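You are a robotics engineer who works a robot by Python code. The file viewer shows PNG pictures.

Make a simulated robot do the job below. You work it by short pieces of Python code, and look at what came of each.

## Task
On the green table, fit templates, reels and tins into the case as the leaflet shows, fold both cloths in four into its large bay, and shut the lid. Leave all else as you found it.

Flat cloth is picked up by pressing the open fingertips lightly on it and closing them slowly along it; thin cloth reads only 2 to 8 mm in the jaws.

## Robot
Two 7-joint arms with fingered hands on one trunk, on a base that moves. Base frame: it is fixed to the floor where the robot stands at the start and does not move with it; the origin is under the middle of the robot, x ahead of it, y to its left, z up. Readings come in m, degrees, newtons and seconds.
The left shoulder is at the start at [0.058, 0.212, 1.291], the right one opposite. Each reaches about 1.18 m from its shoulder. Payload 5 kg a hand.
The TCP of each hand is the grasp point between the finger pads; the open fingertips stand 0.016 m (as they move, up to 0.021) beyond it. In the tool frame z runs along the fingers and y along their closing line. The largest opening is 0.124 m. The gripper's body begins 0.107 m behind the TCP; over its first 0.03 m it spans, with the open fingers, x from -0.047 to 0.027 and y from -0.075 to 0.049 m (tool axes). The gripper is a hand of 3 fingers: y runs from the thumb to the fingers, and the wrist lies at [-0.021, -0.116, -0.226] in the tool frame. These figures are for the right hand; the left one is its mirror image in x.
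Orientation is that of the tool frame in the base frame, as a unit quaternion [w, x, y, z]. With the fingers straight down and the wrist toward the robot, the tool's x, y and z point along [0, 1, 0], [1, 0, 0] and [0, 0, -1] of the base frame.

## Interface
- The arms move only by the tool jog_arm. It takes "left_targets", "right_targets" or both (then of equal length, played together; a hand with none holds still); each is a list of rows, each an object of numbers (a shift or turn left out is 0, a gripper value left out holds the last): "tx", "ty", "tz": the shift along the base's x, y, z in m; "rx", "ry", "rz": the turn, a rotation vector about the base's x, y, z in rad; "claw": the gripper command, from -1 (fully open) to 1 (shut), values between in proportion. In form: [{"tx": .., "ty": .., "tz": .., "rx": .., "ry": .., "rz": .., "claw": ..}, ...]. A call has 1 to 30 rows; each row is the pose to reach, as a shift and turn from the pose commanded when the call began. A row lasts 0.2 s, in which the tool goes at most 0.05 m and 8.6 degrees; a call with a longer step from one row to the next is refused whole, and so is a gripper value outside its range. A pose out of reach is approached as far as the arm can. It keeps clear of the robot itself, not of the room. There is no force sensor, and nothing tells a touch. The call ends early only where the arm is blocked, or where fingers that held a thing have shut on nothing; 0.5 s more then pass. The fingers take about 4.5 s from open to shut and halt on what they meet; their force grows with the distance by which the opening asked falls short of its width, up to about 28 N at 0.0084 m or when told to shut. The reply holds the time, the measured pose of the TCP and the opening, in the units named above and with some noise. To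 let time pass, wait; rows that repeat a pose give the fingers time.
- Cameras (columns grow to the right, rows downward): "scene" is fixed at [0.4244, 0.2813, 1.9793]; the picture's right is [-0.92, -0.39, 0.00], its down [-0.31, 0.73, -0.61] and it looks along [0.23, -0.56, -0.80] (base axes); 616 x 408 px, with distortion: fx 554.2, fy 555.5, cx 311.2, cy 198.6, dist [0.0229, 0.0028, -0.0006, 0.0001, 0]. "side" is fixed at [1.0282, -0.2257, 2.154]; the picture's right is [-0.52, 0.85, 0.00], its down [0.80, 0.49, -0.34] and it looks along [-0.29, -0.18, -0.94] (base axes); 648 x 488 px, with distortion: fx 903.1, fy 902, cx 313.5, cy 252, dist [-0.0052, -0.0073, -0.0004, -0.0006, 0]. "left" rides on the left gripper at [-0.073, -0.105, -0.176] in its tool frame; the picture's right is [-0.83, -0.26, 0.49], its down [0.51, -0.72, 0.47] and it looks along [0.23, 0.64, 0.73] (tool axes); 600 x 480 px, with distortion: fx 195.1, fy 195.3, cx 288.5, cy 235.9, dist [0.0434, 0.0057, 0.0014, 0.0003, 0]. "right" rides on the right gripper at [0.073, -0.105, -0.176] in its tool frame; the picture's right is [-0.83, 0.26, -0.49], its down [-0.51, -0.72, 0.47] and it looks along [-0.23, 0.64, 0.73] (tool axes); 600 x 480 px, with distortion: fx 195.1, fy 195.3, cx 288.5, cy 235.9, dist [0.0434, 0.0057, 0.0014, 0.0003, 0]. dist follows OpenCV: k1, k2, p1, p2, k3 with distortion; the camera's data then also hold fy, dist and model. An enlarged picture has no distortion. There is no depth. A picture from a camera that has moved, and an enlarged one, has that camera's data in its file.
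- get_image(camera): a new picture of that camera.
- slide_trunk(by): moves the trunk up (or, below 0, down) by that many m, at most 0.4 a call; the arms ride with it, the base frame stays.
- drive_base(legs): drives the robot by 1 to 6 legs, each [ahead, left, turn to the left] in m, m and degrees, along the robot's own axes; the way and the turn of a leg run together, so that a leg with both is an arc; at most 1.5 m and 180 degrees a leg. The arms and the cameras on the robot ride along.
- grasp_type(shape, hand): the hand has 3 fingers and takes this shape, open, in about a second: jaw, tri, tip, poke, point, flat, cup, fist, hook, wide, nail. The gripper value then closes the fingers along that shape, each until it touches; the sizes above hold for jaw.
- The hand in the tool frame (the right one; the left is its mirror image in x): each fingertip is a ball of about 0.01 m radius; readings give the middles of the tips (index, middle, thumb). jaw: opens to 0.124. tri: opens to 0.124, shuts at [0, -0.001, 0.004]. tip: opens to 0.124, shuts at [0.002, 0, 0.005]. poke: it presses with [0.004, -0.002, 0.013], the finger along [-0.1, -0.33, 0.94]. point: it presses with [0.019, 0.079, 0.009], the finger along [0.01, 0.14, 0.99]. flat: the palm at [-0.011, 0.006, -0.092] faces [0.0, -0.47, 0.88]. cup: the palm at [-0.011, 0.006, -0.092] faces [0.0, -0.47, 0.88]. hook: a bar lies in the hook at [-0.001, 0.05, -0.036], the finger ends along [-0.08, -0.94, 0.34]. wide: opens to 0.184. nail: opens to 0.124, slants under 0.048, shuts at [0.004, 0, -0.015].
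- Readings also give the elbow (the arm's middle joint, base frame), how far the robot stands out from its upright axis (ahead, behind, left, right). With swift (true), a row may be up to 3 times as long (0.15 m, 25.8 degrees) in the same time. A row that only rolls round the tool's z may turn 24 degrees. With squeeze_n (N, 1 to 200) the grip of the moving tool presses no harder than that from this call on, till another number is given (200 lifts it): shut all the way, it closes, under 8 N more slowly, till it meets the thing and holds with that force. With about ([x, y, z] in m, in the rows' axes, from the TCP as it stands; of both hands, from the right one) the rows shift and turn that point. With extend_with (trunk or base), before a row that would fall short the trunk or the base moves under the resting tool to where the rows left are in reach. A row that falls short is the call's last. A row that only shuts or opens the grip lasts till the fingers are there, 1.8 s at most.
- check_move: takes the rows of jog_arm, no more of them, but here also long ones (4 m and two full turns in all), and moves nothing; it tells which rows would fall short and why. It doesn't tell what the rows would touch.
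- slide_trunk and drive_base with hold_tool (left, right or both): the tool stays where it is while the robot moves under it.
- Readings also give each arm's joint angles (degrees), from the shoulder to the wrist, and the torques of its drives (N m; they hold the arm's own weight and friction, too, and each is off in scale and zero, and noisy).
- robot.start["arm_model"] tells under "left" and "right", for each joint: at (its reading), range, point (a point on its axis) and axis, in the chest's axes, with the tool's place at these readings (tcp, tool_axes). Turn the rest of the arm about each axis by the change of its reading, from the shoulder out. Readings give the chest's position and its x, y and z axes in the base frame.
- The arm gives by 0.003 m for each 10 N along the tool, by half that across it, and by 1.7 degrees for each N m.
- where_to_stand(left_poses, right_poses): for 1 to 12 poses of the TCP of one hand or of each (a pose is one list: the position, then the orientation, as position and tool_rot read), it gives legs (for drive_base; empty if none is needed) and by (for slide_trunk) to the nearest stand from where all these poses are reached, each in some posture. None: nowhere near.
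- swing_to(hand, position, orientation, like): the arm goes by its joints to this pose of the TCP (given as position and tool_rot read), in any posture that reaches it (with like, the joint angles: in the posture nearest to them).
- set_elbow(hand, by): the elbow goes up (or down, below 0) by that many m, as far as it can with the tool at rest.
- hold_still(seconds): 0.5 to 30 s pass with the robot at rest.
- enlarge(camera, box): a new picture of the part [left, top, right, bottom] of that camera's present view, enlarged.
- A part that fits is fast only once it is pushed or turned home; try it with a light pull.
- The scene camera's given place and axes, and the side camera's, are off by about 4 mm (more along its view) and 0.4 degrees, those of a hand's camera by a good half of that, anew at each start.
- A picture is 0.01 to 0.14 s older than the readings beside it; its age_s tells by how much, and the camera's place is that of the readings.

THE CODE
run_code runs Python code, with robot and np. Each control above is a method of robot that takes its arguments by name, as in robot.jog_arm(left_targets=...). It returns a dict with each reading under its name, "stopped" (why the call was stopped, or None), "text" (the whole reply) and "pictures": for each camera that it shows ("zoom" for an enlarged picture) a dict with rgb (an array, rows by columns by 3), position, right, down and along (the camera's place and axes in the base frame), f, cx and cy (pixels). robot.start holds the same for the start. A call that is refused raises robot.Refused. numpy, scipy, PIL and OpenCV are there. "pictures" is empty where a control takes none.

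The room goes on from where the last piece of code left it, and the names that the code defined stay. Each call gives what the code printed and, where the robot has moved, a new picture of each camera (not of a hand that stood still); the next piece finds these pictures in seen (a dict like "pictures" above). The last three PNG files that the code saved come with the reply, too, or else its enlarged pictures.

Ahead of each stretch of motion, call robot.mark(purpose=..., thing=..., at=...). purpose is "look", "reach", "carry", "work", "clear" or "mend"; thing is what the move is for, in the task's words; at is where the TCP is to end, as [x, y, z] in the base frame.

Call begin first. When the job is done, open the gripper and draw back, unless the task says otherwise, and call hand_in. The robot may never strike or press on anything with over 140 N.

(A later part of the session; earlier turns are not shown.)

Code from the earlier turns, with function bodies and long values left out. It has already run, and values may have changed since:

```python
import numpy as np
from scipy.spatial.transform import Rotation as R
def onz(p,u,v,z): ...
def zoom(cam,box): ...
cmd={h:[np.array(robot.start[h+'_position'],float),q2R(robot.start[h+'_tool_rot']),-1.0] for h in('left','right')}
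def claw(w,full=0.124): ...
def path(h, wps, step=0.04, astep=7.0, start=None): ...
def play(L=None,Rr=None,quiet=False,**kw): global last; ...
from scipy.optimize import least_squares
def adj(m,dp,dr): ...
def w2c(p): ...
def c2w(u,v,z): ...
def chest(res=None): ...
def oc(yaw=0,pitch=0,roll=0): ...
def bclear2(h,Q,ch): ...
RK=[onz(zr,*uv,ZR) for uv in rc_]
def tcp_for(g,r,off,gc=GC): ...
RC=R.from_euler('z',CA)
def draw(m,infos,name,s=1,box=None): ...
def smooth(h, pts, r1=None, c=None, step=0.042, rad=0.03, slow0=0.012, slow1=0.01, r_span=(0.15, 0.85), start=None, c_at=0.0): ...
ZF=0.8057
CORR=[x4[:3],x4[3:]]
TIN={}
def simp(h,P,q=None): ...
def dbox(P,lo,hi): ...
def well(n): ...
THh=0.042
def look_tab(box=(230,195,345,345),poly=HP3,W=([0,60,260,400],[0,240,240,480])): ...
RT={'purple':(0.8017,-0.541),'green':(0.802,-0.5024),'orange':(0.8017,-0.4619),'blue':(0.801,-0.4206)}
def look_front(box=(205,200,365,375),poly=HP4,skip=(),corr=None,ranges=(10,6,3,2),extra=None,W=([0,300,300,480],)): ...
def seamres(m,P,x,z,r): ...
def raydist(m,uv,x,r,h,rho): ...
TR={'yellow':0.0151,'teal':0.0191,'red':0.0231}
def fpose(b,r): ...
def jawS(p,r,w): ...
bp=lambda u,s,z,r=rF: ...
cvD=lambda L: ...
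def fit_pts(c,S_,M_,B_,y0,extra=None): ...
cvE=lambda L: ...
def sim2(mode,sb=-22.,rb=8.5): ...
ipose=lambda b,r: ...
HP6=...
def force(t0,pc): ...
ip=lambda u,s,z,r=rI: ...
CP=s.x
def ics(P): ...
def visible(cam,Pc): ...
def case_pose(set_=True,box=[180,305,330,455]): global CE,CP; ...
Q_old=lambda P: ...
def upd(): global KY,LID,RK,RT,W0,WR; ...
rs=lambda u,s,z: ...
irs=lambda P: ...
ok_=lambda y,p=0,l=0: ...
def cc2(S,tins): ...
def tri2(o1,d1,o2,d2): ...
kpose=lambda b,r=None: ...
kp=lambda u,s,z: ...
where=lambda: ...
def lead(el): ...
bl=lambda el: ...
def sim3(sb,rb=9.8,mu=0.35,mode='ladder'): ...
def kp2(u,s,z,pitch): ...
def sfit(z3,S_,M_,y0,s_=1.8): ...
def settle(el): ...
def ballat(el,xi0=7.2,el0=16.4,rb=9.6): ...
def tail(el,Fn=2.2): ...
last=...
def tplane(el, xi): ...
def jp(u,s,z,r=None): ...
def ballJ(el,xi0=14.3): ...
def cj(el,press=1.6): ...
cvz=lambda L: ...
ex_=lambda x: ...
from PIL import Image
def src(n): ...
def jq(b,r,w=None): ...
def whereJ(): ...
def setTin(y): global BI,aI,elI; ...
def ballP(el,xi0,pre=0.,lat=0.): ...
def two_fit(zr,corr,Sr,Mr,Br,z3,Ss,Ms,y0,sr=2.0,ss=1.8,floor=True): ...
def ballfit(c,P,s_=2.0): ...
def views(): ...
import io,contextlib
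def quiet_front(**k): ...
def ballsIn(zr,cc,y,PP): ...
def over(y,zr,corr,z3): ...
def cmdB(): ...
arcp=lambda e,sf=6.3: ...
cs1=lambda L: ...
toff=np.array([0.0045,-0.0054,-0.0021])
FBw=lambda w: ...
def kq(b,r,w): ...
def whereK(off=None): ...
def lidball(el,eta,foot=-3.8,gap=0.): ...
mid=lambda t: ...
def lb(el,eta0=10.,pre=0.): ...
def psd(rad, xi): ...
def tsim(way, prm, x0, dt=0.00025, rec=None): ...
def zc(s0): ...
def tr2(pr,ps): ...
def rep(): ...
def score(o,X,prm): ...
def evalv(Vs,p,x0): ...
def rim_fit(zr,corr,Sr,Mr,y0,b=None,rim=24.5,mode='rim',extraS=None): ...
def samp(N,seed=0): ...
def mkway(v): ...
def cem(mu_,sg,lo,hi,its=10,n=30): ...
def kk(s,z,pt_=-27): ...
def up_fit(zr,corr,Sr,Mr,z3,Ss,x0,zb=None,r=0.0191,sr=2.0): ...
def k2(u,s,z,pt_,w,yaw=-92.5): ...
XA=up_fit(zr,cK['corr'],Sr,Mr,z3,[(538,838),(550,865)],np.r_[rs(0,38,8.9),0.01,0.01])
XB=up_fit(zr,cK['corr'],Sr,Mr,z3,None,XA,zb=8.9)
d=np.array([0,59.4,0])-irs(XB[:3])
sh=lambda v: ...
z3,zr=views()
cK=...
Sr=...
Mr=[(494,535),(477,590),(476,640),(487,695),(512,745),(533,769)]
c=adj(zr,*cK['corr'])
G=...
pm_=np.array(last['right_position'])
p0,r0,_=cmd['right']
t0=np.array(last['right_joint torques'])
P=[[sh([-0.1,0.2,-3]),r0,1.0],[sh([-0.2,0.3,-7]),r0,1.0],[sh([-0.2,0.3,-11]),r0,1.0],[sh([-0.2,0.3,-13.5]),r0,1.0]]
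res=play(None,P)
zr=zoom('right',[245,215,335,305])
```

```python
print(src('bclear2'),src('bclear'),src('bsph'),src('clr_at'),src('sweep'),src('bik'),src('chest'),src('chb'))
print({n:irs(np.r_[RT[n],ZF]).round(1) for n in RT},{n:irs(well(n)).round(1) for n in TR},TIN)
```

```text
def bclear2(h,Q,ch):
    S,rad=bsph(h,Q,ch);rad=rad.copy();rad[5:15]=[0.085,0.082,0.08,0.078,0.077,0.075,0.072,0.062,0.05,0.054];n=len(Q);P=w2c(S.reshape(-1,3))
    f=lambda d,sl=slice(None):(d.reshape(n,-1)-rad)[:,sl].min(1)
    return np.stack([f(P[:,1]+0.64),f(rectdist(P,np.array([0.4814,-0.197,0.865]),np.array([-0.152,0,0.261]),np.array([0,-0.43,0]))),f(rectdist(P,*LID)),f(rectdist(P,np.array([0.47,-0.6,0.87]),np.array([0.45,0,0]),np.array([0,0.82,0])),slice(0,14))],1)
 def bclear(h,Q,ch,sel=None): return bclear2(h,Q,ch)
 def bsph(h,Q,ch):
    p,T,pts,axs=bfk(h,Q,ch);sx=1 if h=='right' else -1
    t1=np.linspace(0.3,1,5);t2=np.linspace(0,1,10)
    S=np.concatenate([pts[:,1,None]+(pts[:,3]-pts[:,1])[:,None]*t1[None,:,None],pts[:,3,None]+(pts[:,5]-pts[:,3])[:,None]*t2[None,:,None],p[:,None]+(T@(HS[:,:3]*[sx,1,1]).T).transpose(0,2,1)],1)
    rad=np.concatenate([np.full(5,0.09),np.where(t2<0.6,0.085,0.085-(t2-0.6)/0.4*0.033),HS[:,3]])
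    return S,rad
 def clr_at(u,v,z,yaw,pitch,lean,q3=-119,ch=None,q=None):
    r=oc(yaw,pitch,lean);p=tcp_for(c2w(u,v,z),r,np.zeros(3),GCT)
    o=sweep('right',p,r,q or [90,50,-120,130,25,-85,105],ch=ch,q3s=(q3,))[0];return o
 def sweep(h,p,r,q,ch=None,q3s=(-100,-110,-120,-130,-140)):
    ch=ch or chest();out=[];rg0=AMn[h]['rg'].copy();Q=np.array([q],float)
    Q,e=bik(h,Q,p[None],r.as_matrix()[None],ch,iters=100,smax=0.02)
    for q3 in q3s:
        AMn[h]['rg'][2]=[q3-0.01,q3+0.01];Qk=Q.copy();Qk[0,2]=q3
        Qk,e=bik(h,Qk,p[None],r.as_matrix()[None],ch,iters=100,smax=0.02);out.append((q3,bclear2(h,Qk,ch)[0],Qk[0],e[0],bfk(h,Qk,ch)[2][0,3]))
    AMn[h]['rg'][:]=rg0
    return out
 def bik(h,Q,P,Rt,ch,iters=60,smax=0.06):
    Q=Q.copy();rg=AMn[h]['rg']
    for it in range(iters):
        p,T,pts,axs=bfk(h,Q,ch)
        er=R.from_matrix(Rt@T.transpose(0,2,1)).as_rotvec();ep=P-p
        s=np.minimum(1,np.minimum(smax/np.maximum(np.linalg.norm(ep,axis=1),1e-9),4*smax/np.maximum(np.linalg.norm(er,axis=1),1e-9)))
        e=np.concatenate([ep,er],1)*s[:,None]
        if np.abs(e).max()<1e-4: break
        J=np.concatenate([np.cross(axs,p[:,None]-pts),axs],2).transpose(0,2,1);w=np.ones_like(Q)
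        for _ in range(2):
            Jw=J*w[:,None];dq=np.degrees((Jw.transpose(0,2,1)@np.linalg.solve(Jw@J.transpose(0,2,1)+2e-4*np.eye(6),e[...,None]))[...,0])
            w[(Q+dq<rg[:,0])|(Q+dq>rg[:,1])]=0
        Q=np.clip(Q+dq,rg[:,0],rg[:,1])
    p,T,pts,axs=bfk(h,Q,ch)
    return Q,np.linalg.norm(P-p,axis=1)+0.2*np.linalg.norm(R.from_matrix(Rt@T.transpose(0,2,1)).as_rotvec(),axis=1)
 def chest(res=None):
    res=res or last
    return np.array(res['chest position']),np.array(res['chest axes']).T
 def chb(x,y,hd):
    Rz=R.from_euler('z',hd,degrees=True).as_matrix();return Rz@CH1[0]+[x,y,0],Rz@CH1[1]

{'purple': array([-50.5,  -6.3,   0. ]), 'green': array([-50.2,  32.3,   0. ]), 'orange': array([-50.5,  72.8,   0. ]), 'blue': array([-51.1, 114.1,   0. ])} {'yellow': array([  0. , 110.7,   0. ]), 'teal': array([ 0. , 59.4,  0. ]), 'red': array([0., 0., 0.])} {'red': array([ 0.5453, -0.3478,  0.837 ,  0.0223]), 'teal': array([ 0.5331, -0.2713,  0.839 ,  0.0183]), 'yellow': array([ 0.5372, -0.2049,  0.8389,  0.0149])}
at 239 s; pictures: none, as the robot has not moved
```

```python
def hand3(yf,yt):
    S=[];k=np.clip(1-(yf-yt-0.02)/0.12,0,1)
    tb=np.array([-0.0025,yt,0.004]);ip=tb+[0.001,-0.0115*k,-0.026];mc=tb+[0.001,-0.0195*k,-0.056];th=np.array([-0.002,-0.045,-0.09])
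    for t in np.linspace(0,1,5): S.append((*(tb+(ip-tb)*t+[0,-0.001*(t<0.3),0]),0.0112+0.0013*t))
    for t in(.33,.66,1): S.append((*(ip+(mc-ip)*t),0.0125+0.003*t))
    S+=[(*(mc+(th-mc)*0.5),0.02),(*th,0.024)]
    for b,d,p_ in(((0.005,yf+0.002,0.0045),(0.002,0.0086,-0.017),(0.003,0.016,-0.0457)),((-0.0189,yf+0.002,0.0048),(-0.002,0.0164,-0.0135),(-0.004,0.032,-0.040))):
        b=np.array(b);d=b+d;p_=b+p_
        for t in(0,.33,.66): S.append((*(b+(d-b)*t),0.0097))
        for x in(-0.004,0.004): S+=[(*(d+[x,0,0]),0.0105),(*(p_+[x,0,0]),0.0115)]
        S.append((*(d+p_)/2,0.011));S.append((p_[0],0.035,-0.085,0.015));S.append((p_[0],(p_[1]+0.035)/2,(p_[2]-0.085)/2,0.012))
    for x in(-0.030,0.010):
        for y in(0.032,-0.01,-0.055): S.append((x,y,-0.122,0.018))
    return np.array(S)
def tin_hold(n,pitch=0,lean=0):
    r_=TR[n];dy=np.sqrt((r_+0.0092)**2-0.012**2);L=dy+r_+0.0098;yf=L/2-0.002;yt=-L/2-0.000
    return yf,yt,np.array([-0.006,yf+0.002-dy,0.0045])
def held_S(n,base,r,depth,dw=0.002):
    # hand spheres (u,v,z) with the upright tin's base at base and the highest pad depth under its top
    yf,yt,g=tin_hold(n);S=hand3(yf+dw,yt-dw);Q=RC.inv()*r;W=Q.apply(S[:,:3]-g);top=max(W[0,2],W[10,2],W[20,2])
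    return np.c_[W+base+[0,0,THh-depth-top],S[:,3]],THh-depth-top
def cc3(S,tins):
    m,k=cc2(S,tins);P=ics(S[:,:3]);d=(dbox(P,(0.7124,-0.567,0.79),(0.785,-0.40,0.862))-S[:,3]).min()
    return (m,k) if m<d else (d,'tpl')
print(len(hand3(0.03,-0.03)),hand3(0.03,-0.03)[[0,10,20]],tin_hold('teal'))
def minh(n,r,depth,tins,mg=0.0015):
    for zb in np.arange(0,0.06,0.001):
        S,_=held_S(n,well(n)+[0,0,zb],r,depth);m,k=cc3(S,tins)
        if m>mg: return zb,minh.k
        minh.k=k
    return 0.099,k
minh.k=''
for n,tins in(('yellow',['teal']),('red',['teal'])):
    print(n)
    for pt_,ln in((0,0),(-10,0),(-20,0),(10,0),(0,10),(0,-10),(-10,-10),(-10,10)):
        print((pt_,ln),[(y,int(round(a*1e3)),k[:5]) for y in(20,10,0,-10,-20,-30,-45,-60,-90) for a,k in[minh(n,ok_(y,pt_,ln),0.009,tins)]])
```

```text
36 [[-0.0025 -0.031   0.004   0.0112]
 [ 0.005   0.032   0.0045  0.0097]
 [-0.0189  0.032   0.0048  0.0097]] (np.float64(0.025264932695882564), np.float64(-0.027264932695882566), array([-0.006 ,  0.0016,  0.0045]))
yellow
(0, 0) [(20, 36, 'left'), (10, 32, 'far'), (0, 31, 'far'), (-10, 28, 'far'), (-20, 27, 'far'), (-30, 36, 'left'), (-45, 41, 'left'), (-60, 42, 'left'), (-90, 42, 'left')]
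(-10, 0) [(20, 35, 'left'), (10, 38, 'r_blu'), (0, 38, 'r_blu'), (-10, 36, 'r_blu'), (-20, 30, 'r_blu'), (-30, 44, 'left'), (-45, 49, 'left'), (-60, 50, 'left'), (-90, 51, 'left')]
(-20, 0) [(20, 42, 'r_blu'), (10, 45, 'r_blu'), (0, 45, 'r_blu'), (-10, 43, 'r_blu'), (-20, 40, 'left'), (-30, 52, 'left'), (-45, 57, 'left'), (-60, 59, 'left'), (-90, 59, 'left')]
(10, 0) [(20, 44, 'left'), (10, 43, 'far'), (0, 42, 'far'), (-10, 41, 'far'), (-20, 40, 'far'), (-30, 37, 'far'), (-45, 41, 'left'), (-60, 42, 'left'), (-90, 42, 'left')]
(0, 10) [(20, 37, 'far'), (10, 36, 'far'), (0, 35, 'far'), (-10, 33, 'far'), (-20, 30, 'far'), (-30, 37, 'left'), (-45, 42, 'left'), (-60, 43, 'left'), (-90, 43, 'left')]
(0, -10) [(20, 39, 'left'), (10, 32, 'r_blu'), (0, 33, 'r_blu'), (-10, 31, 'r_blu'), (-20, 30, 'far'), (-30, 38, 'left'), (-45, 43, 'left'), (-60, 44, 'left'), (-90, 44, 'left')]
(-10, -10) [(20, 39, 'left'), (10, 41, 'r_blu'), (0, 41, 'r_blu'), (-10, 39, 'r_blu'), (-20, 37, 'left'), (-30, 47, 'left'), (-45, 52, 'left'), (-60, 53, 'left'), (-90, 53, 'left')]
(-10, 10) [(20, 36, 'r_blu'), (10, 39, 'r_blu'), (0, 40, 'r_blu'), (-10, 38, 'r_blu'), (-20, 33, 'r_blu'), (-30, 45, 'left'), (-45, 50, 'left'), (-60, 52, 'left'), (-90, 52, 'left')]
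red
(0, 0) [(20, 99, 'lid'), (10, 40, 'far'), (0, 38, 'far'), (-10, 39, 'far'), (-20, 99, 'lid'), (-30, 99, 'lid'), (-45, 99, 'lid'), (-60, 99, 'lid'), (-90, 99, 'lid')]
(-10, 0) [(20, 99, 'lid'), (10, 46, 'r_pur'), (0, 45, 'r_pur'), (-10, 42, 'r_pur'), (-20, 99, 'lid'), (-30, 99, 'lid'), (-45, 99, 'lid'), (-60, 99, 'lid'), (-90, 99, 'lid')]
(-20, 0) [(20, 99, 'lid'), (10, 99, 'lid'), (0, 56, 'r_pur'), (-10, 53, 'r_pur'), (-20, 49, 'r_gre'), (-30, 99, 'lid'), (-45, 99, 'lid'), (-60, 99, 'lid'), (-90, 99, 'lid')]
(10, 0) [(20, 51, 'far'), (10, 51, 'far'), (0, 50, 'far'), (-10, 50, 'far'), (-20, 99, 'lid'), (-30, 99, 'lid'), (-45, 99, 'lid'), (-60, 99, 'lid'), (-90, 99, 'lid')]
(0, 10) [(20, 99, 'lid'), (10, 99, 'lid'), (0, 99, 'lid'), (-10, 99, 'lid'), (-20, 99, 'lid'), (-30, 99, 'lid'), (-45, 99, 'lid'), (-60, 99, 'lid'), (-90, 99, 'lid')]
(0, -10) [(20, 39, 'far'), (10, 39, 'far'), (0, 41, 'far'), (-10, 42, 'far'), (-20, 43, 'far'), (-30, 99, 'lid'), (-45, 99, 'lid'), (-60, 99, 'lid'), (-90, 99, 'lid')]
(-10, -10) [(20, 48, 'r_pur'), (10, 48, 'r_pur'), (0, 48, 'r_pur'), (-10, 45, 'r_pur'), (-20, 42, 'far'), (-30, 99, 'lid'), (-45, 99, 'lid'), (-60, 99, 'lid'), (-90, 99, 'lid')]
(-10, 10) [(20, 99, 'lid'), (10, 99, 'lid'), (0, 99, 'lid'), (-10, 99, 'lid'), (-20, 99, 'lid'), (-30, 99, 'lid'), (-45, 99, 'lid'), (-60, 99, 'lid'), (-90, 99, 'lid')]
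at 239 s; pictures: none, as the robot has not moved
```

```python
offT=np.array([0.0026,-0.0021,-0.003]);rY=oc(-90,0,0);gY=tin_hold('yellow')[2]
pY=tcp_for(c2w(0.5372,-0.2049,0.7975+THh-0.0105),rY,offT,gY);hov=pY+[0,0,0.028]
p0=cmd['right'][0]
mk=lambda st=None:smooth('right',[[p0[0],p0[1],0.935],[hov[0],hov[1],0.935],hov],r1=rY,c=claw(0.037),slow0=0.009,step=0.046,r_span=(0.2,0.7),rad=0.025,start=st)
P=mk([p0,cmd['right'][1],claw(0.037)]);print(len(P),pY)
S=hand3(0.028,-0.03)
print([ (round(cc3(np.c_[w2c(p+toff+r.apply(S[:,:3])),S[:,3]],[])[0]*1e3)) for p,r,_ in P])
if simp('right',P+[[pY,rY,0]]):
    robot.mark(purpose='clear',thing='teal tin',at=(p0+[0,0,0.06]).tolist())
    res=play(None,path('right',[dict(c=claw(0.037))]));print(res['right_fingertips'])
    robot.mark(purpose='reach',thing='yellow tin',at=pY.tolist())
    res=play(None,mk());print(bclear2('right',np.array([res['right_joint angles']]),chest()))
    Image.fromarray(zoom('side',[170,360,290,450])['rgb']).resize((1166,878),Image.BICUBIC).save('a.png')
```

```text
16 [ 0.5523 -0.1664  0.8365]
[10, 13, 31, 56, 50, 53, 51, 52, 64, 81, 101, 124, 138, 126, 118, 115]
sim right clear [0.099 0.014 0.065 0.165] at [ 0 16  0 16] of 17 margin 11 j6 err 0.0001 q [  80.   62. -110.  120.   45.  -98.  156.]
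right pos [ 0.8866 -0.4324  0.8371] err [ 0.0005 -0.0012 -0.0021] rot err [-0.2  0.2 -0.2] open 0.036 elbow [0.4632, -0.289, 1.248] q [82.5, 42.8, -101.7, 44.5, 58.0, -70.1, 106.2]
t 240.6 stopped None
[[0.0094, 0.0288, 0.0049], [-0.0163, 0.0282, 0.0052], [0.0004, -0.0295, 0.0037]]
right pos [ 0.5528 -0.1668  0.8626] err [ 0.0005 -0.0004 -0.0019] rot err [-0.1  0.2 -0.2] open 0.0353 elbow [0.3361, -0.402, 1.2822] q [81.9, 63.6, -108.7, 122.5, 46.5, -99.8, 154.8]
t 244.3 stopped None
[[0.1275 0.0243 0.2547 0.1894]]
at 244 s; pictures: scene, right, side, a.png
```

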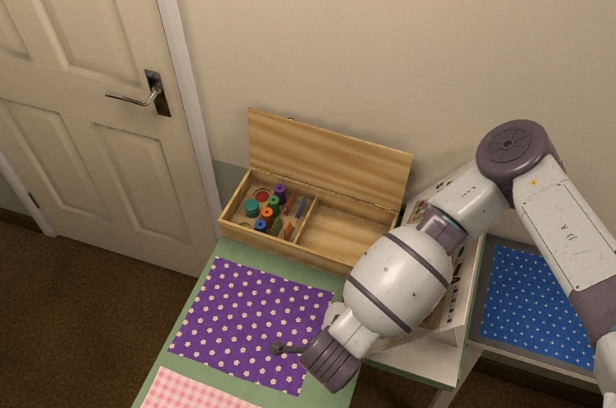

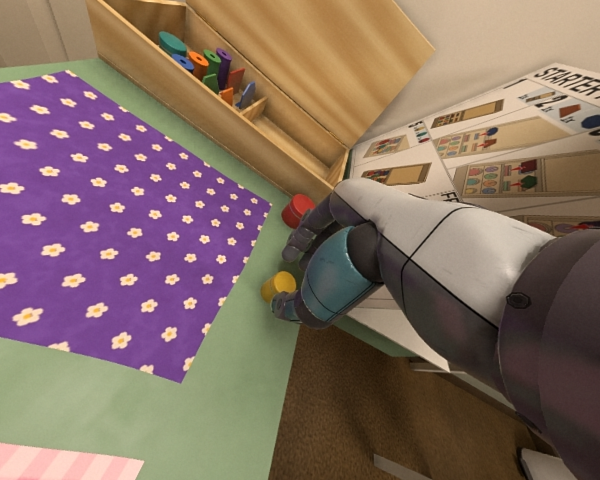

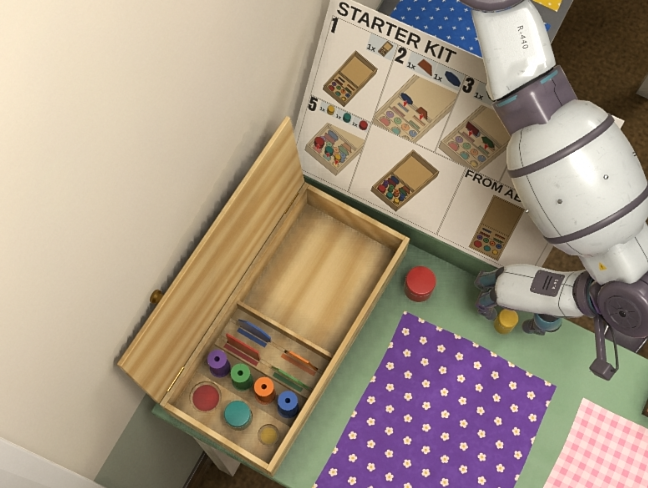

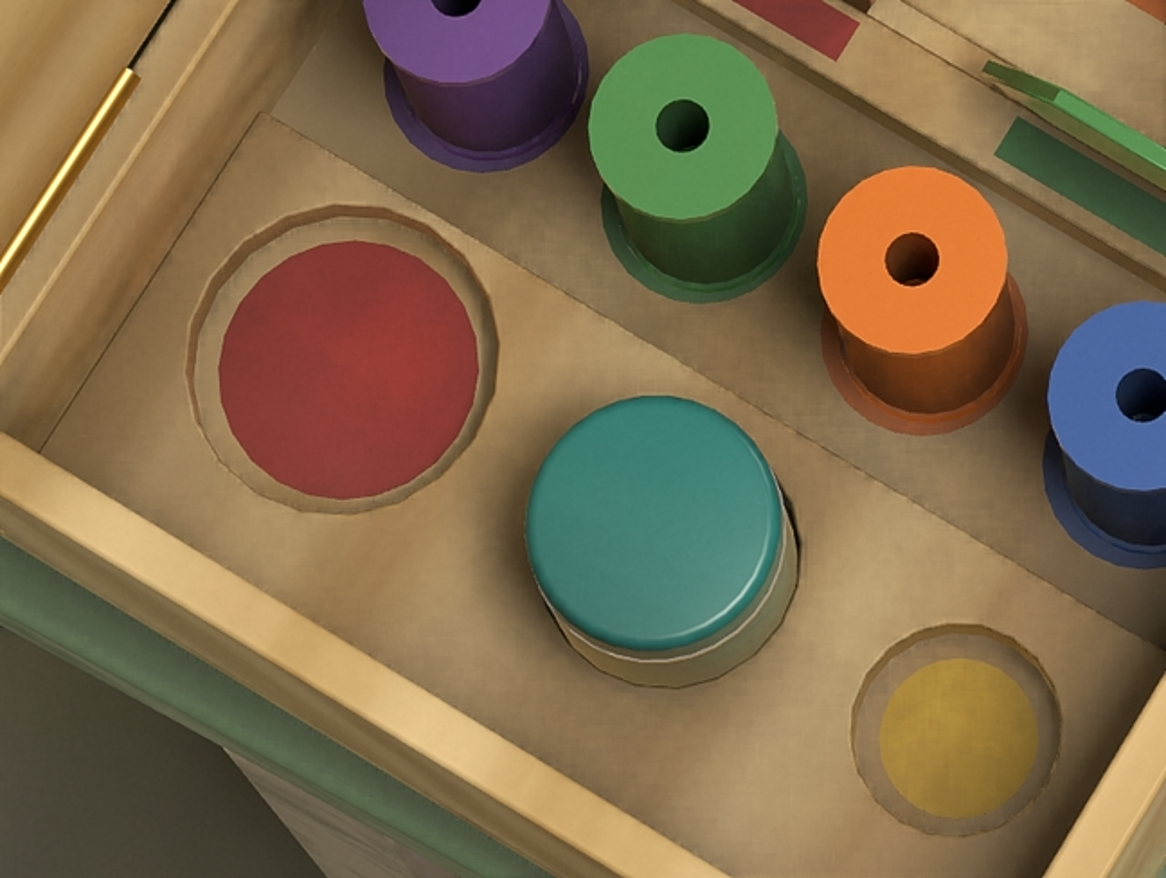

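```python
CPold=CP.copy();a=case_pose();upd();print(CPold,CP,well('yellow'),well('red'))
cT=look_tab(poly=HP6)
zr=zoom('right',[245,235,335,325]);Image.fromarray((255*(zr['rgb']/255.)**0.8).astype(np.uint8)).resize((1200,958),Image.BICUBIC).save('b.png');print(zr['rgb'].shape)
```

```text
edges 576/644 rms 0.33 px
case shift [ 0.0024 -0.0168] turn -2.73
[ 0.0024 -0.0169 -0.0475] [ 0.0024 -0.0168 -0.0476] [ 0.8585 -0.4436  0.8057] [ 0.8532 -0.5542  0.8057]
toff [ 0.0034 -0.0014 -0.0017] rot [-0.17  0.11  0.21] edges 0
(479, 600, 3)
at 244 s; pictures: b.png
```

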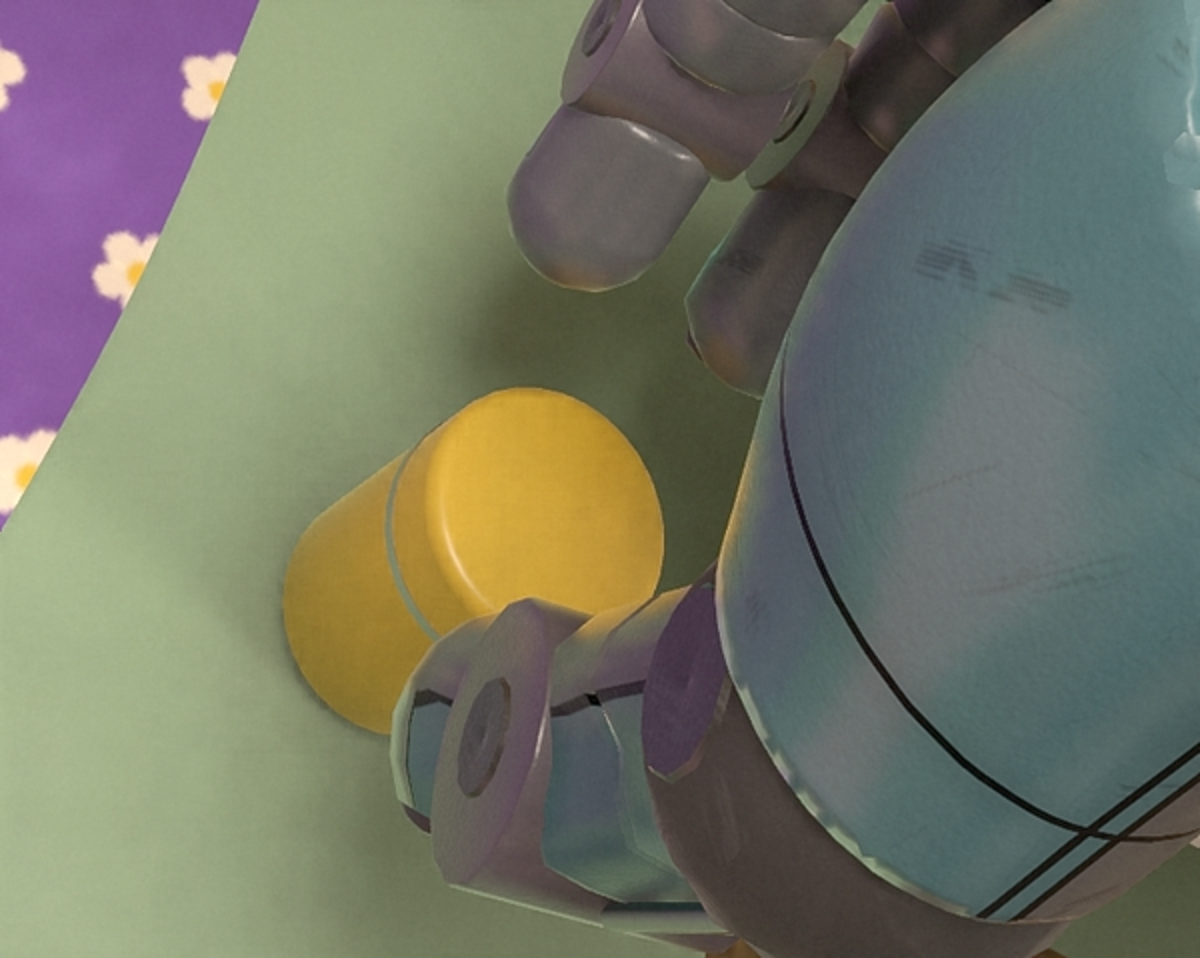

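```python
def gfit(zr,corr,Sr,Mr,n,x0,zb=None,upright=False,sr=2.0,sz=0.0004):
    c=adj(zr,*corr);cr=lambda L:(np.array(L,float)+0.5)/sr-0.5;r=TR[n]
    def f(v):
        x=np.r_[v,0];o=[raydist(c,cr(Sr),x,r,0.042,0.002),seamres(c,cr(Mr),x,0.0319,r+0.0003)]
        if zb is not None: o.append([(v[2]-zb)/sz])
        if upright: o.append(v[3:5]/0.002)
        return np.concatenate(o)
    s=least_squares(f,x0[:5],x_scale=np.r_[[0.001]*3,0.02,0.02]);x=np.r_[s.x,0];ax=R.from_rotvec(x[3:]).apply([0,0,1])
    print('base',x[:3].round(4),'top leans (u,v) deg',np.degrees(ax[:2]).round(1),'rms',s.fun.std().round(2));return x
Sr=[(283,600),(290,560),(312,522),(370,480),(455,415),(490,393),(530,387),(590,404),(640,455),(663,520),(660,575),(290,650),(320,700),(365,730)];Mr=[(405,462),(390,510),(394,565),(412,608),(433,637)]
x0=np.r_[0.5372,-0.2049,0.7975,0.001,0.001]
gfit(zr,CORR,Sr,Mr,'yellow',x0);XY=gfit(zr,CORR,Sr,Mr,'yellow',x0,zb=0.7975,upright=True)
offT=cT['toff'];pY=tcp_for(c2w(XY[0],XY[1],0.7975+THh-0.0100),rY,offT,gY);print(pY,cmd['right'][0])
err=np.array(last['right_position'])-cmd['right'][0];tg=pY-err*[0.6,0.6,0.7]
P=smooth('right',[tg],slow0=0.010,slow1=0.004,step=0.012);print(len(P))
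if simp('right',P) or simp.cl.min()>0.008:
    robot.mark(purpose='reach',thing='yellow tin',at=tg.tolist())
    res=play(None,P);print(np.array(res['right_position'])-pY)
    zoom('right',[245,235,335,325]);zr=zoom('right',[245,215,335,305]);Image.fromarray((255*(zr['rgb']/255.)**0.8).astype(np.uint8)).resize((1200,958),Image.BICUBIC).save('b.png')
```

```text
base [ 0.537  -0.2043  0.7989] top leans (u,v) deg [ 0.1 -0.2] rms 0.4
base [ 0.5367 -0.205   0.7978] top leans (u,v) deg [-0. -0.] rms 0.47
[ 0.551  -0.1672  0.8357] [ 0.5523 -0.1664  0.8645]
4
sim right clear [0.128 0.014 0.248 0.166] at [0 3 3 3] of 4 margin 16 j6 err 0.0001 q [  80.   63. -110.  121.   45.  -98.  156.]
right pos [ 0.5501 -0.168   0.8346] err [-0.0006 -0.001  -0.0024] rot err [-0.1  0.3 -0.2] open 0.0353 elbow [0.3411, -0.3969, 1.2721] q [80.5, 62.3, -110.5, 120.3, 45.0, -97.5, 156.0]
t 245.5 stopped None
[-0.0009 -0.0008 -0.0011]
at 245 s; pictures: scene, right, side, b.png
```

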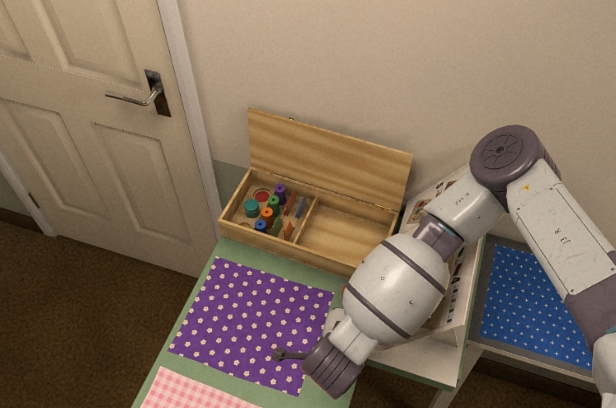

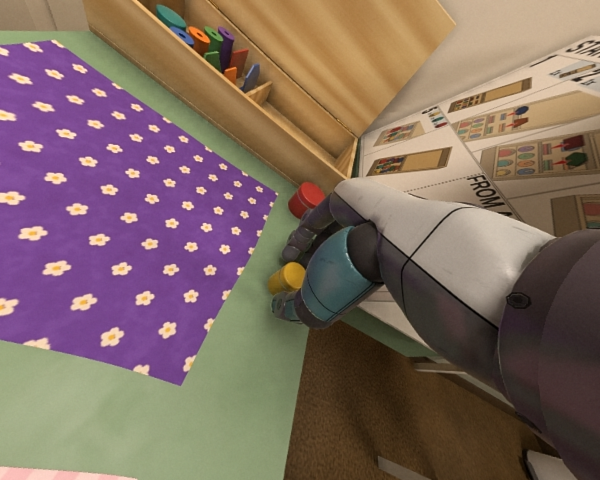

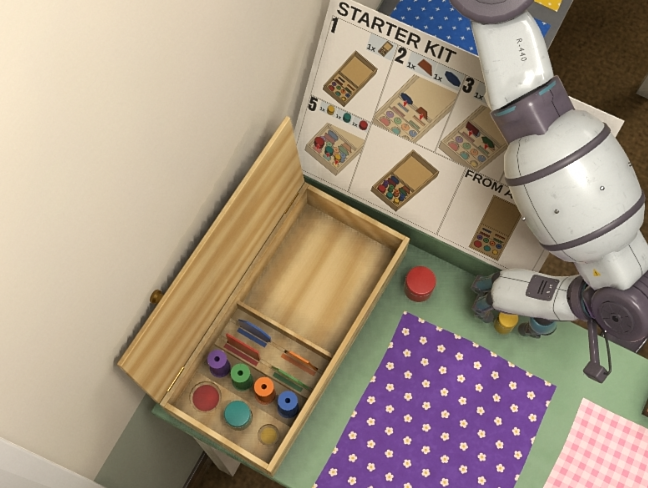

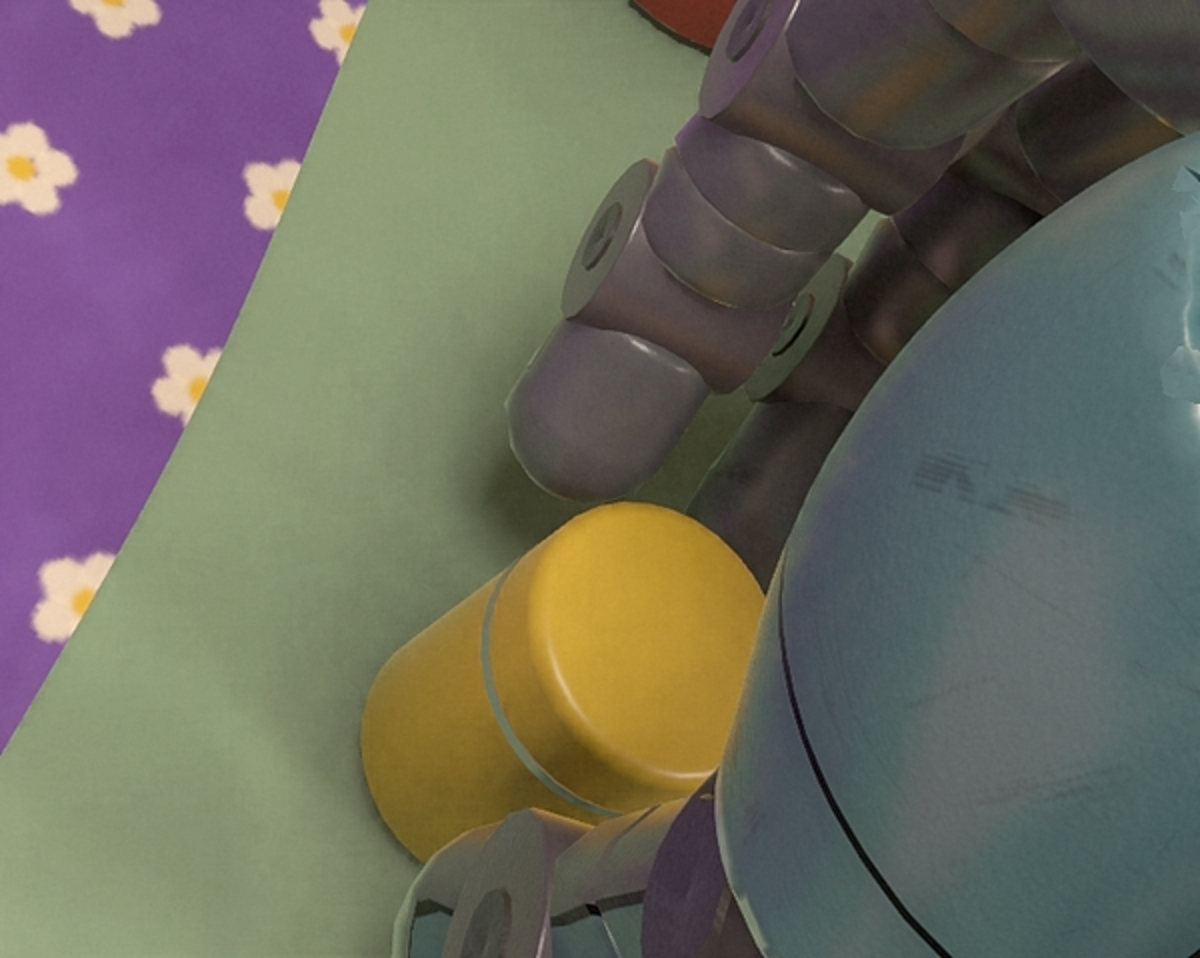

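```python
p1=cmd['right'][0]+[0.0007,0.0006,0.001]
res=play(None,[[p1,rY,1.0]],squeeze_n=10);print(res['right_fingertips'])
if res['right_opening']>0.027: res=play(None,[[p1,rY,1.0]]);print(res['right_fingertips'])
with contextlib.redirect_stdout(io.StringIO()): cT=look_tab(poly=HP6)
print(cT['toff'])
def handpic(box=[245,215,335,305],g=0.8):
    zr=zoom('right',box);Image.fromarray((255*(zr['rgb']/255.)**g).astype(np.uint8)).resize((1200,958),Image.BICUBIC).save('b.png');return zr
zr=handpic()
```

```text
right pos [ 0.5516 -0.1672  0.836 ] err [ 0.0002 -0.0008 -0.002 ] rot err [-0.1  0.2 -0.2] open 0.0206 elbow [0.3421, -0.397, 1.273] q [80.6, 62.2, -110.4, 120.3, 45.1, -97.6, 155.9]
t 246.1 stopped None
[[0.0078, 0.0214, 0.0065], [-0.0151, 0.0209, 0.0055], [-0.0003, -0.0229, 0.0039]]
[ 0.0032 -0.0016 -0.0022]
at 246 s; pictures: scene, right, side, b.png
```

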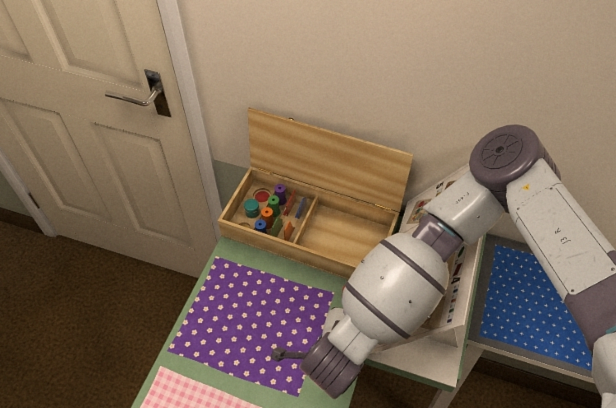

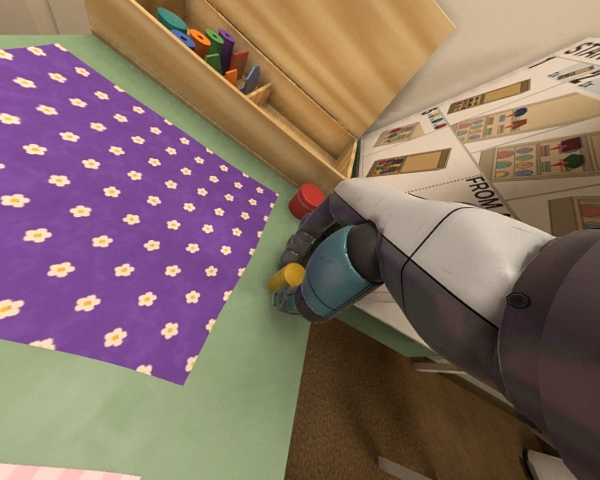

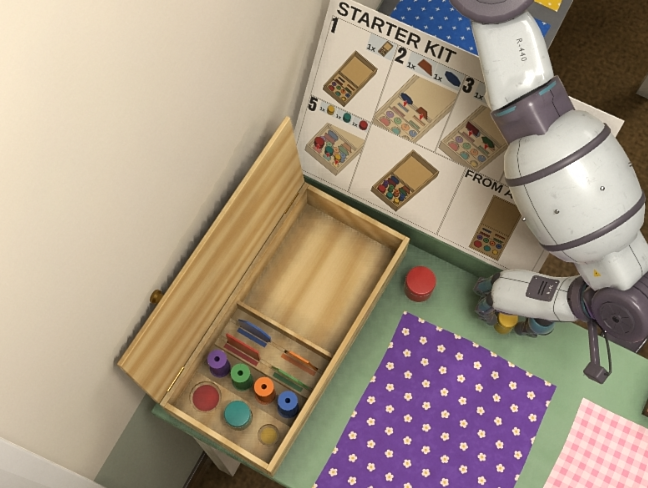

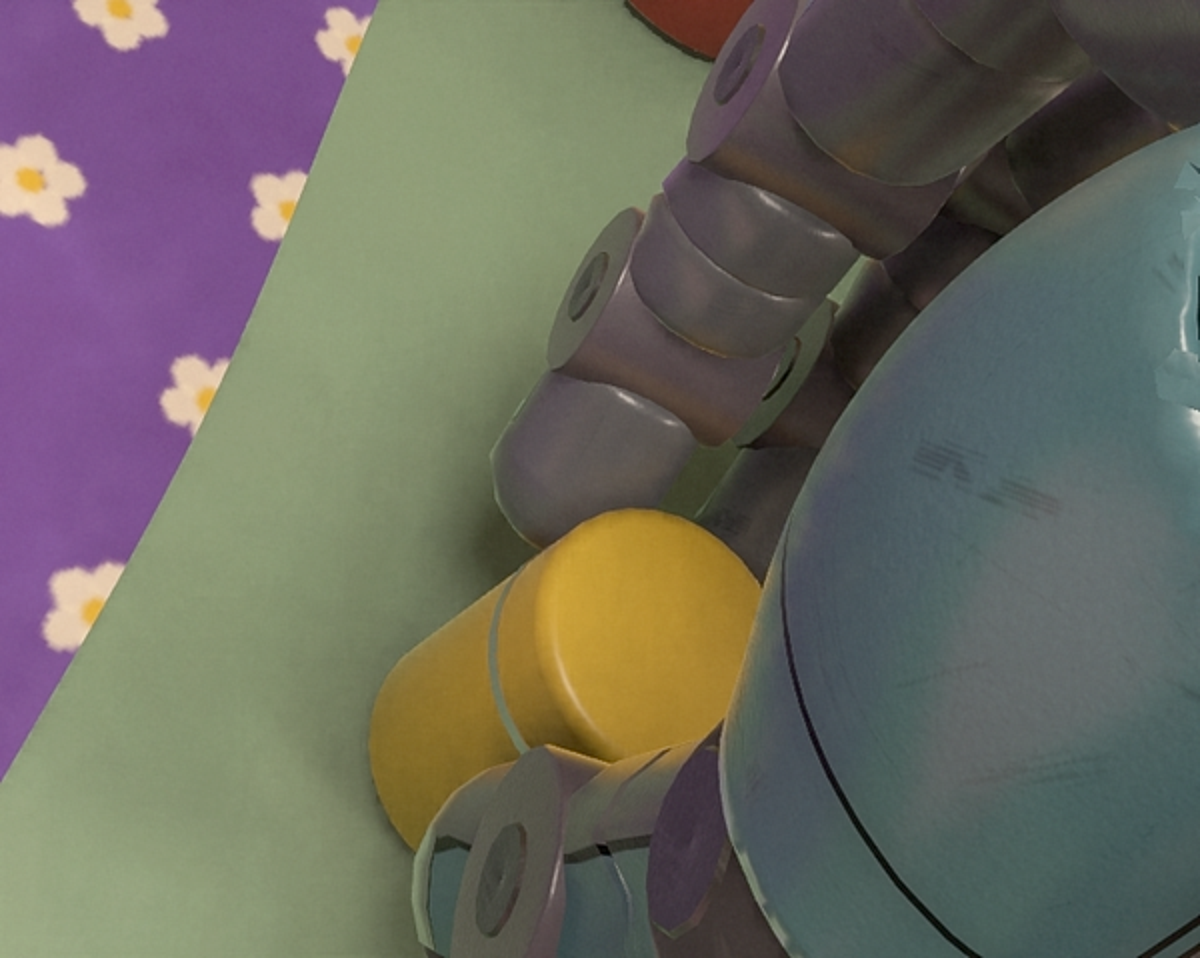

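```python
Sr=[(370,740),(378,698),(402,660),(460,614),(540,552),(590,520),(635,508),(690,519),(740,556),(760,583),(376,790),(400,832)];Mr=[(515,577),(497,625),(494,675),(506,720),(524,750)]
XY=gfit(zr,CORR,Sr,Mr,'yellow',XY,zb=0.7975)
pt,rt=cT['tool'];obY=rt.inv().apply(RC.apply(XY[:3])-pt);axY=rt.inv().apply(RC.apply(R.from_rotvec(XY[3:]).apply([0,0,1])));print(obY,axY)
def heldS(base,r,ob,yf,yt):
    S=hand3(yf,yt);return np.c_[(RC.inv()*r).apply(S[:,:3]-ob)+base,S[:,3]]
for y in(-12,-15,-18,-21,-24):
    print(y,[(zb,int(round(m*1e4))/10,k) for zb in(20,23,26,29) for m,k in[cc3(heldS(well('yellow')+[0,0,zb*1e-3],ok_(y),obY,0.0232,-0.025),['teal'])]])
```

```text
base [ 0.5366 -0.2057  0.7977] top leans (u,v) deg [0.1 0.1] rms 0.56
[-0.0062  0.0022  0.0361] [-0.0036  0.003  -1.    ]
-12 [(20, -5.9, 'far'), (23, -3.6, 'far'), (26, -0.9, 'far'), (29, 1.9, 'r_blue')]
-15 [(20, -5.0, 'far'), (23, -3.0, 'far'), (26, -0.5, 'far'), (29, 2.2, 'far')]
-18 [(20, -4.0, 'far'), (23, -2.3, 'far'), (26, 0.1, 'far'), (29, 2.7, 'far')]
-21 [(20, -2.9, 'far'), (23, -1.4, 'far'), (26, 0.8, 'far'), (29, 2.7, 'far')]
-24 [(20, -2.7, 'far'), (23, -0.3, 'far'), (26, 0.6, 'left'), (29, 1.5, 'left')]
at 246 s; pictures: none, as the robot has not moved
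```

```python
rP=ok_(-20);offc=np.array([0.001,-0.004,-0.0033])
tg=RC.apply(well('yellow')+[0,0,0.040])-rP.apply(obY)-offc;p0=cmd['right'][0]
P=smooth('right',[[p0[0],p0[1],0.925],[tg[0],tg[1],0.925],tg],r1=rP,slow0=0.008,slow1=0.008,step=0.04,rad=0.025,r_span=(0.33,0.88))
print(len(P),np.array([w2c(p+r.apply(obY)+offc) for p,r,_ in P]).round(3).tolist())
if simp('right',P) or simp.cl.min()>0.01:
    robot.mark(purpose='carry',thing='yellow tin',at=tg.tolist())
    res=play(None,P);print(res['right_fingertips'],bclear2('right',np.array([res['right_joint angles']]),chest()))
    zoom('right',[245,235,335,325]);zr=handpic()
```

```text
20 [[0.534, -0.207, 0.809], [0.534, -0.207, 0.826], [0.534, -0.207, 0.854], [0.55, -0.218, 0.883], [0.581, -0.241, 0.886], [0.613, -0.264, 0.886], [0.644, -0.287, 0.886], [0.667, -0.304, 0.886], [0.685, -0.318, 0.886], [0.701, -0.33, 0.886], [0.717, -0.342, 0.886], [0.733, -0.353, 0.886], [0.749, -0.365, 0.886], [0.767, -0.378, 0.886], [0.788, -0.393, 0.886], [0.817, -0.414, 0.886], [0.846, -0.434, 0.885], [0.858, -0.443, 0.87], [0.858, -0.444, 0.855], [0.858, -0.444, 0.846]]
sim right clear [0.108 0.02  0.126 0.177] at [12  0 19  0] of 20 margin 12 j6 err 0.0001 q [  91.   59. -111.   69.   65.  -32.   50.]
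right pos [ 0.8838 -0.379   0.883 ] err [ 0.0002 -0.0008 -0.0021] rot err [-0.2 -0.1 -0.2] open 0.021 elbow [0.374, -0.385, 1.3112] q [90.9, 59.6, -110.1, 69.0, 63.8, -32.5, 51.0]
t 250.8 stopped None
[[0.0079, 0.0185, 0.0048], [-0.0163, 0.0182, 0.005], [0.0011, -0.0219, 0.0029]] [[0.1429 0.0928 0.1257 0.2113]]
at 251 s; pictures: scene, right, side, b.png
```

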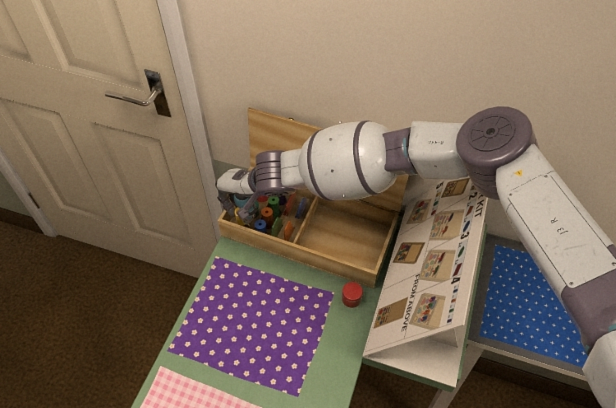

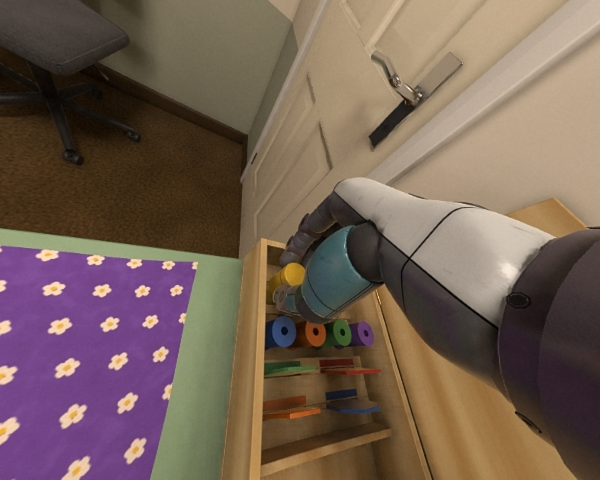

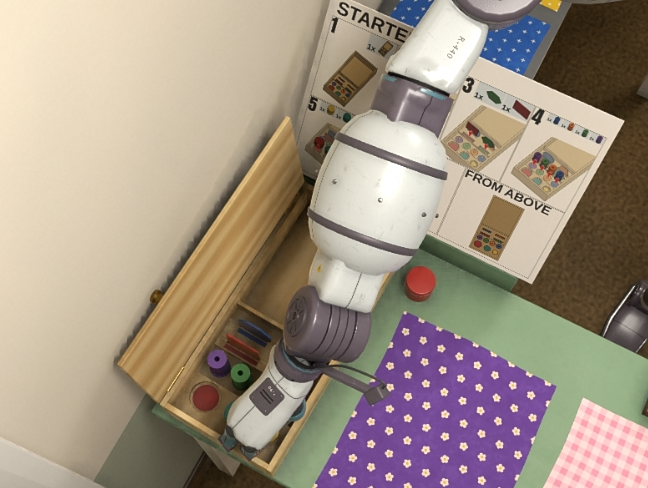

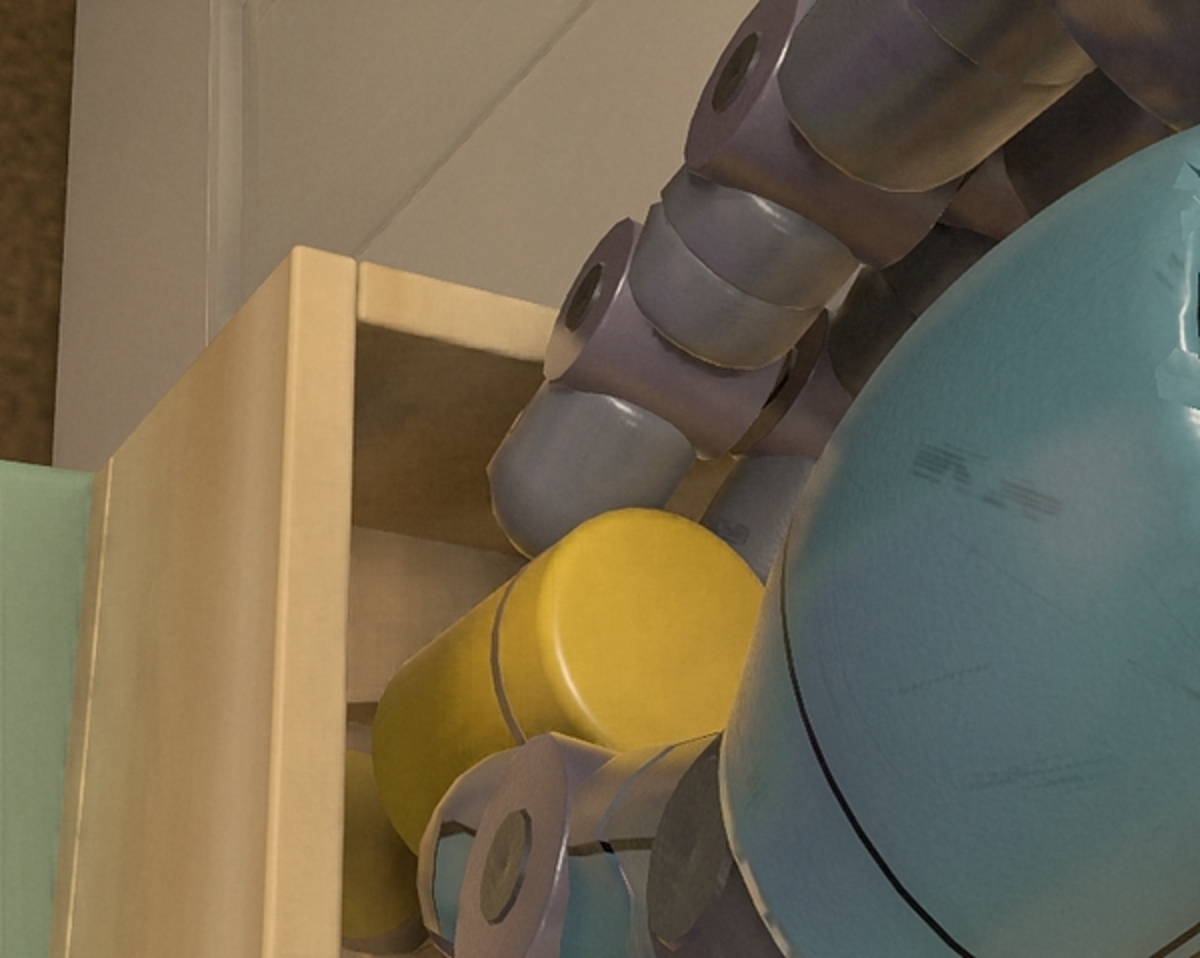

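```python
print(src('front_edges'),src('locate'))
cP=look_front(box=(215,215,400,420),poly=HP6,corr=[np.array([0.0015,-0.003,-0.004]),cK['corr'][1]],W=([0,240,260,448],))
draw(cP,[cP['inf']],'a.png',s=1)
```

```text
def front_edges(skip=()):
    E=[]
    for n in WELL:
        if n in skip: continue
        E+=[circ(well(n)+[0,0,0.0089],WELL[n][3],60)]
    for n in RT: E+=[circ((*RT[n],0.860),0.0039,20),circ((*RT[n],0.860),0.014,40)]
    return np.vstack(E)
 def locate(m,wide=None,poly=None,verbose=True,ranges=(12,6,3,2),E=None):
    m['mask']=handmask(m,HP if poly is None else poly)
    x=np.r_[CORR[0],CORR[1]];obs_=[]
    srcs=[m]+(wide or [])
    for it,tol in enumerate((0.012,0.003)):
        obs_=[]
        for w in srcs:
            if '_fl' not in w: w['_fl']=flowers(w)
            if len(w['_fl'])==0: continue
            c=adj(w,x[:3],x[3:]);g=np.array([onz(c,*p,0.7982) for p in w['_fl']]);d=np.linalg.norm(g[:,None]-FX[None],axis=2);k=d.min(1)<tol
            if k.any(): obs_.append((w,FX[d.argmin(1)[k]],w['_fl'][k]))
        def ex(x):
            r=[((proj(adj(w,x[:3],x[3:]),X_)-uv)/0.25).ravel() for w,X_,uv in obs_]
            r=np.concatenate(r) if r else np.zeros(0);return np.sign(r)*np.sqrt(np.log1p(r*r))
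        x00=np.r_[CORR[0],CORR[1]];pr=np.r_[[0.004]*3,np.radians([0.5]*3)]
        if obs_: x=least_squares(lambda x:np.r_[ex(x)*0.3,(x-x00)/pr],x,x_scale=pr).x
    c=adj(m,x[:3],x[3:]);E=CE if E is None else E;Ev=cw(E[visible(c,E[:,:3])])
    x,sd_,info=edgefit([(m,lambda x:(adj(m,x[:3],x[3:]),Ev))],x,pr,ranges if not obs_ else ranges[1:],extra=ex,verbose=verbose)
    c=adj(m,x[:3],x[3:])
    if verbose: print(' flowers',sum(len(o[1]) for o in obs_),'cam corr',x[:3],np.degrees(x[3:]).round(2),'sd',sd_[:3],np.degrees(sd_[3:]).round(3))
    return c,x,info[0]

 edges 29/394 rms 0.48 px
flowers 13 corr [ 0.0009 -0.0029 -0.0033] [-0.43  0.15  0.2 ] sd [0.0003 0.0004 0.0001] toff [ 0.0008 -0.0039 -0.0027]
at 251 s; pictures: a.png
```

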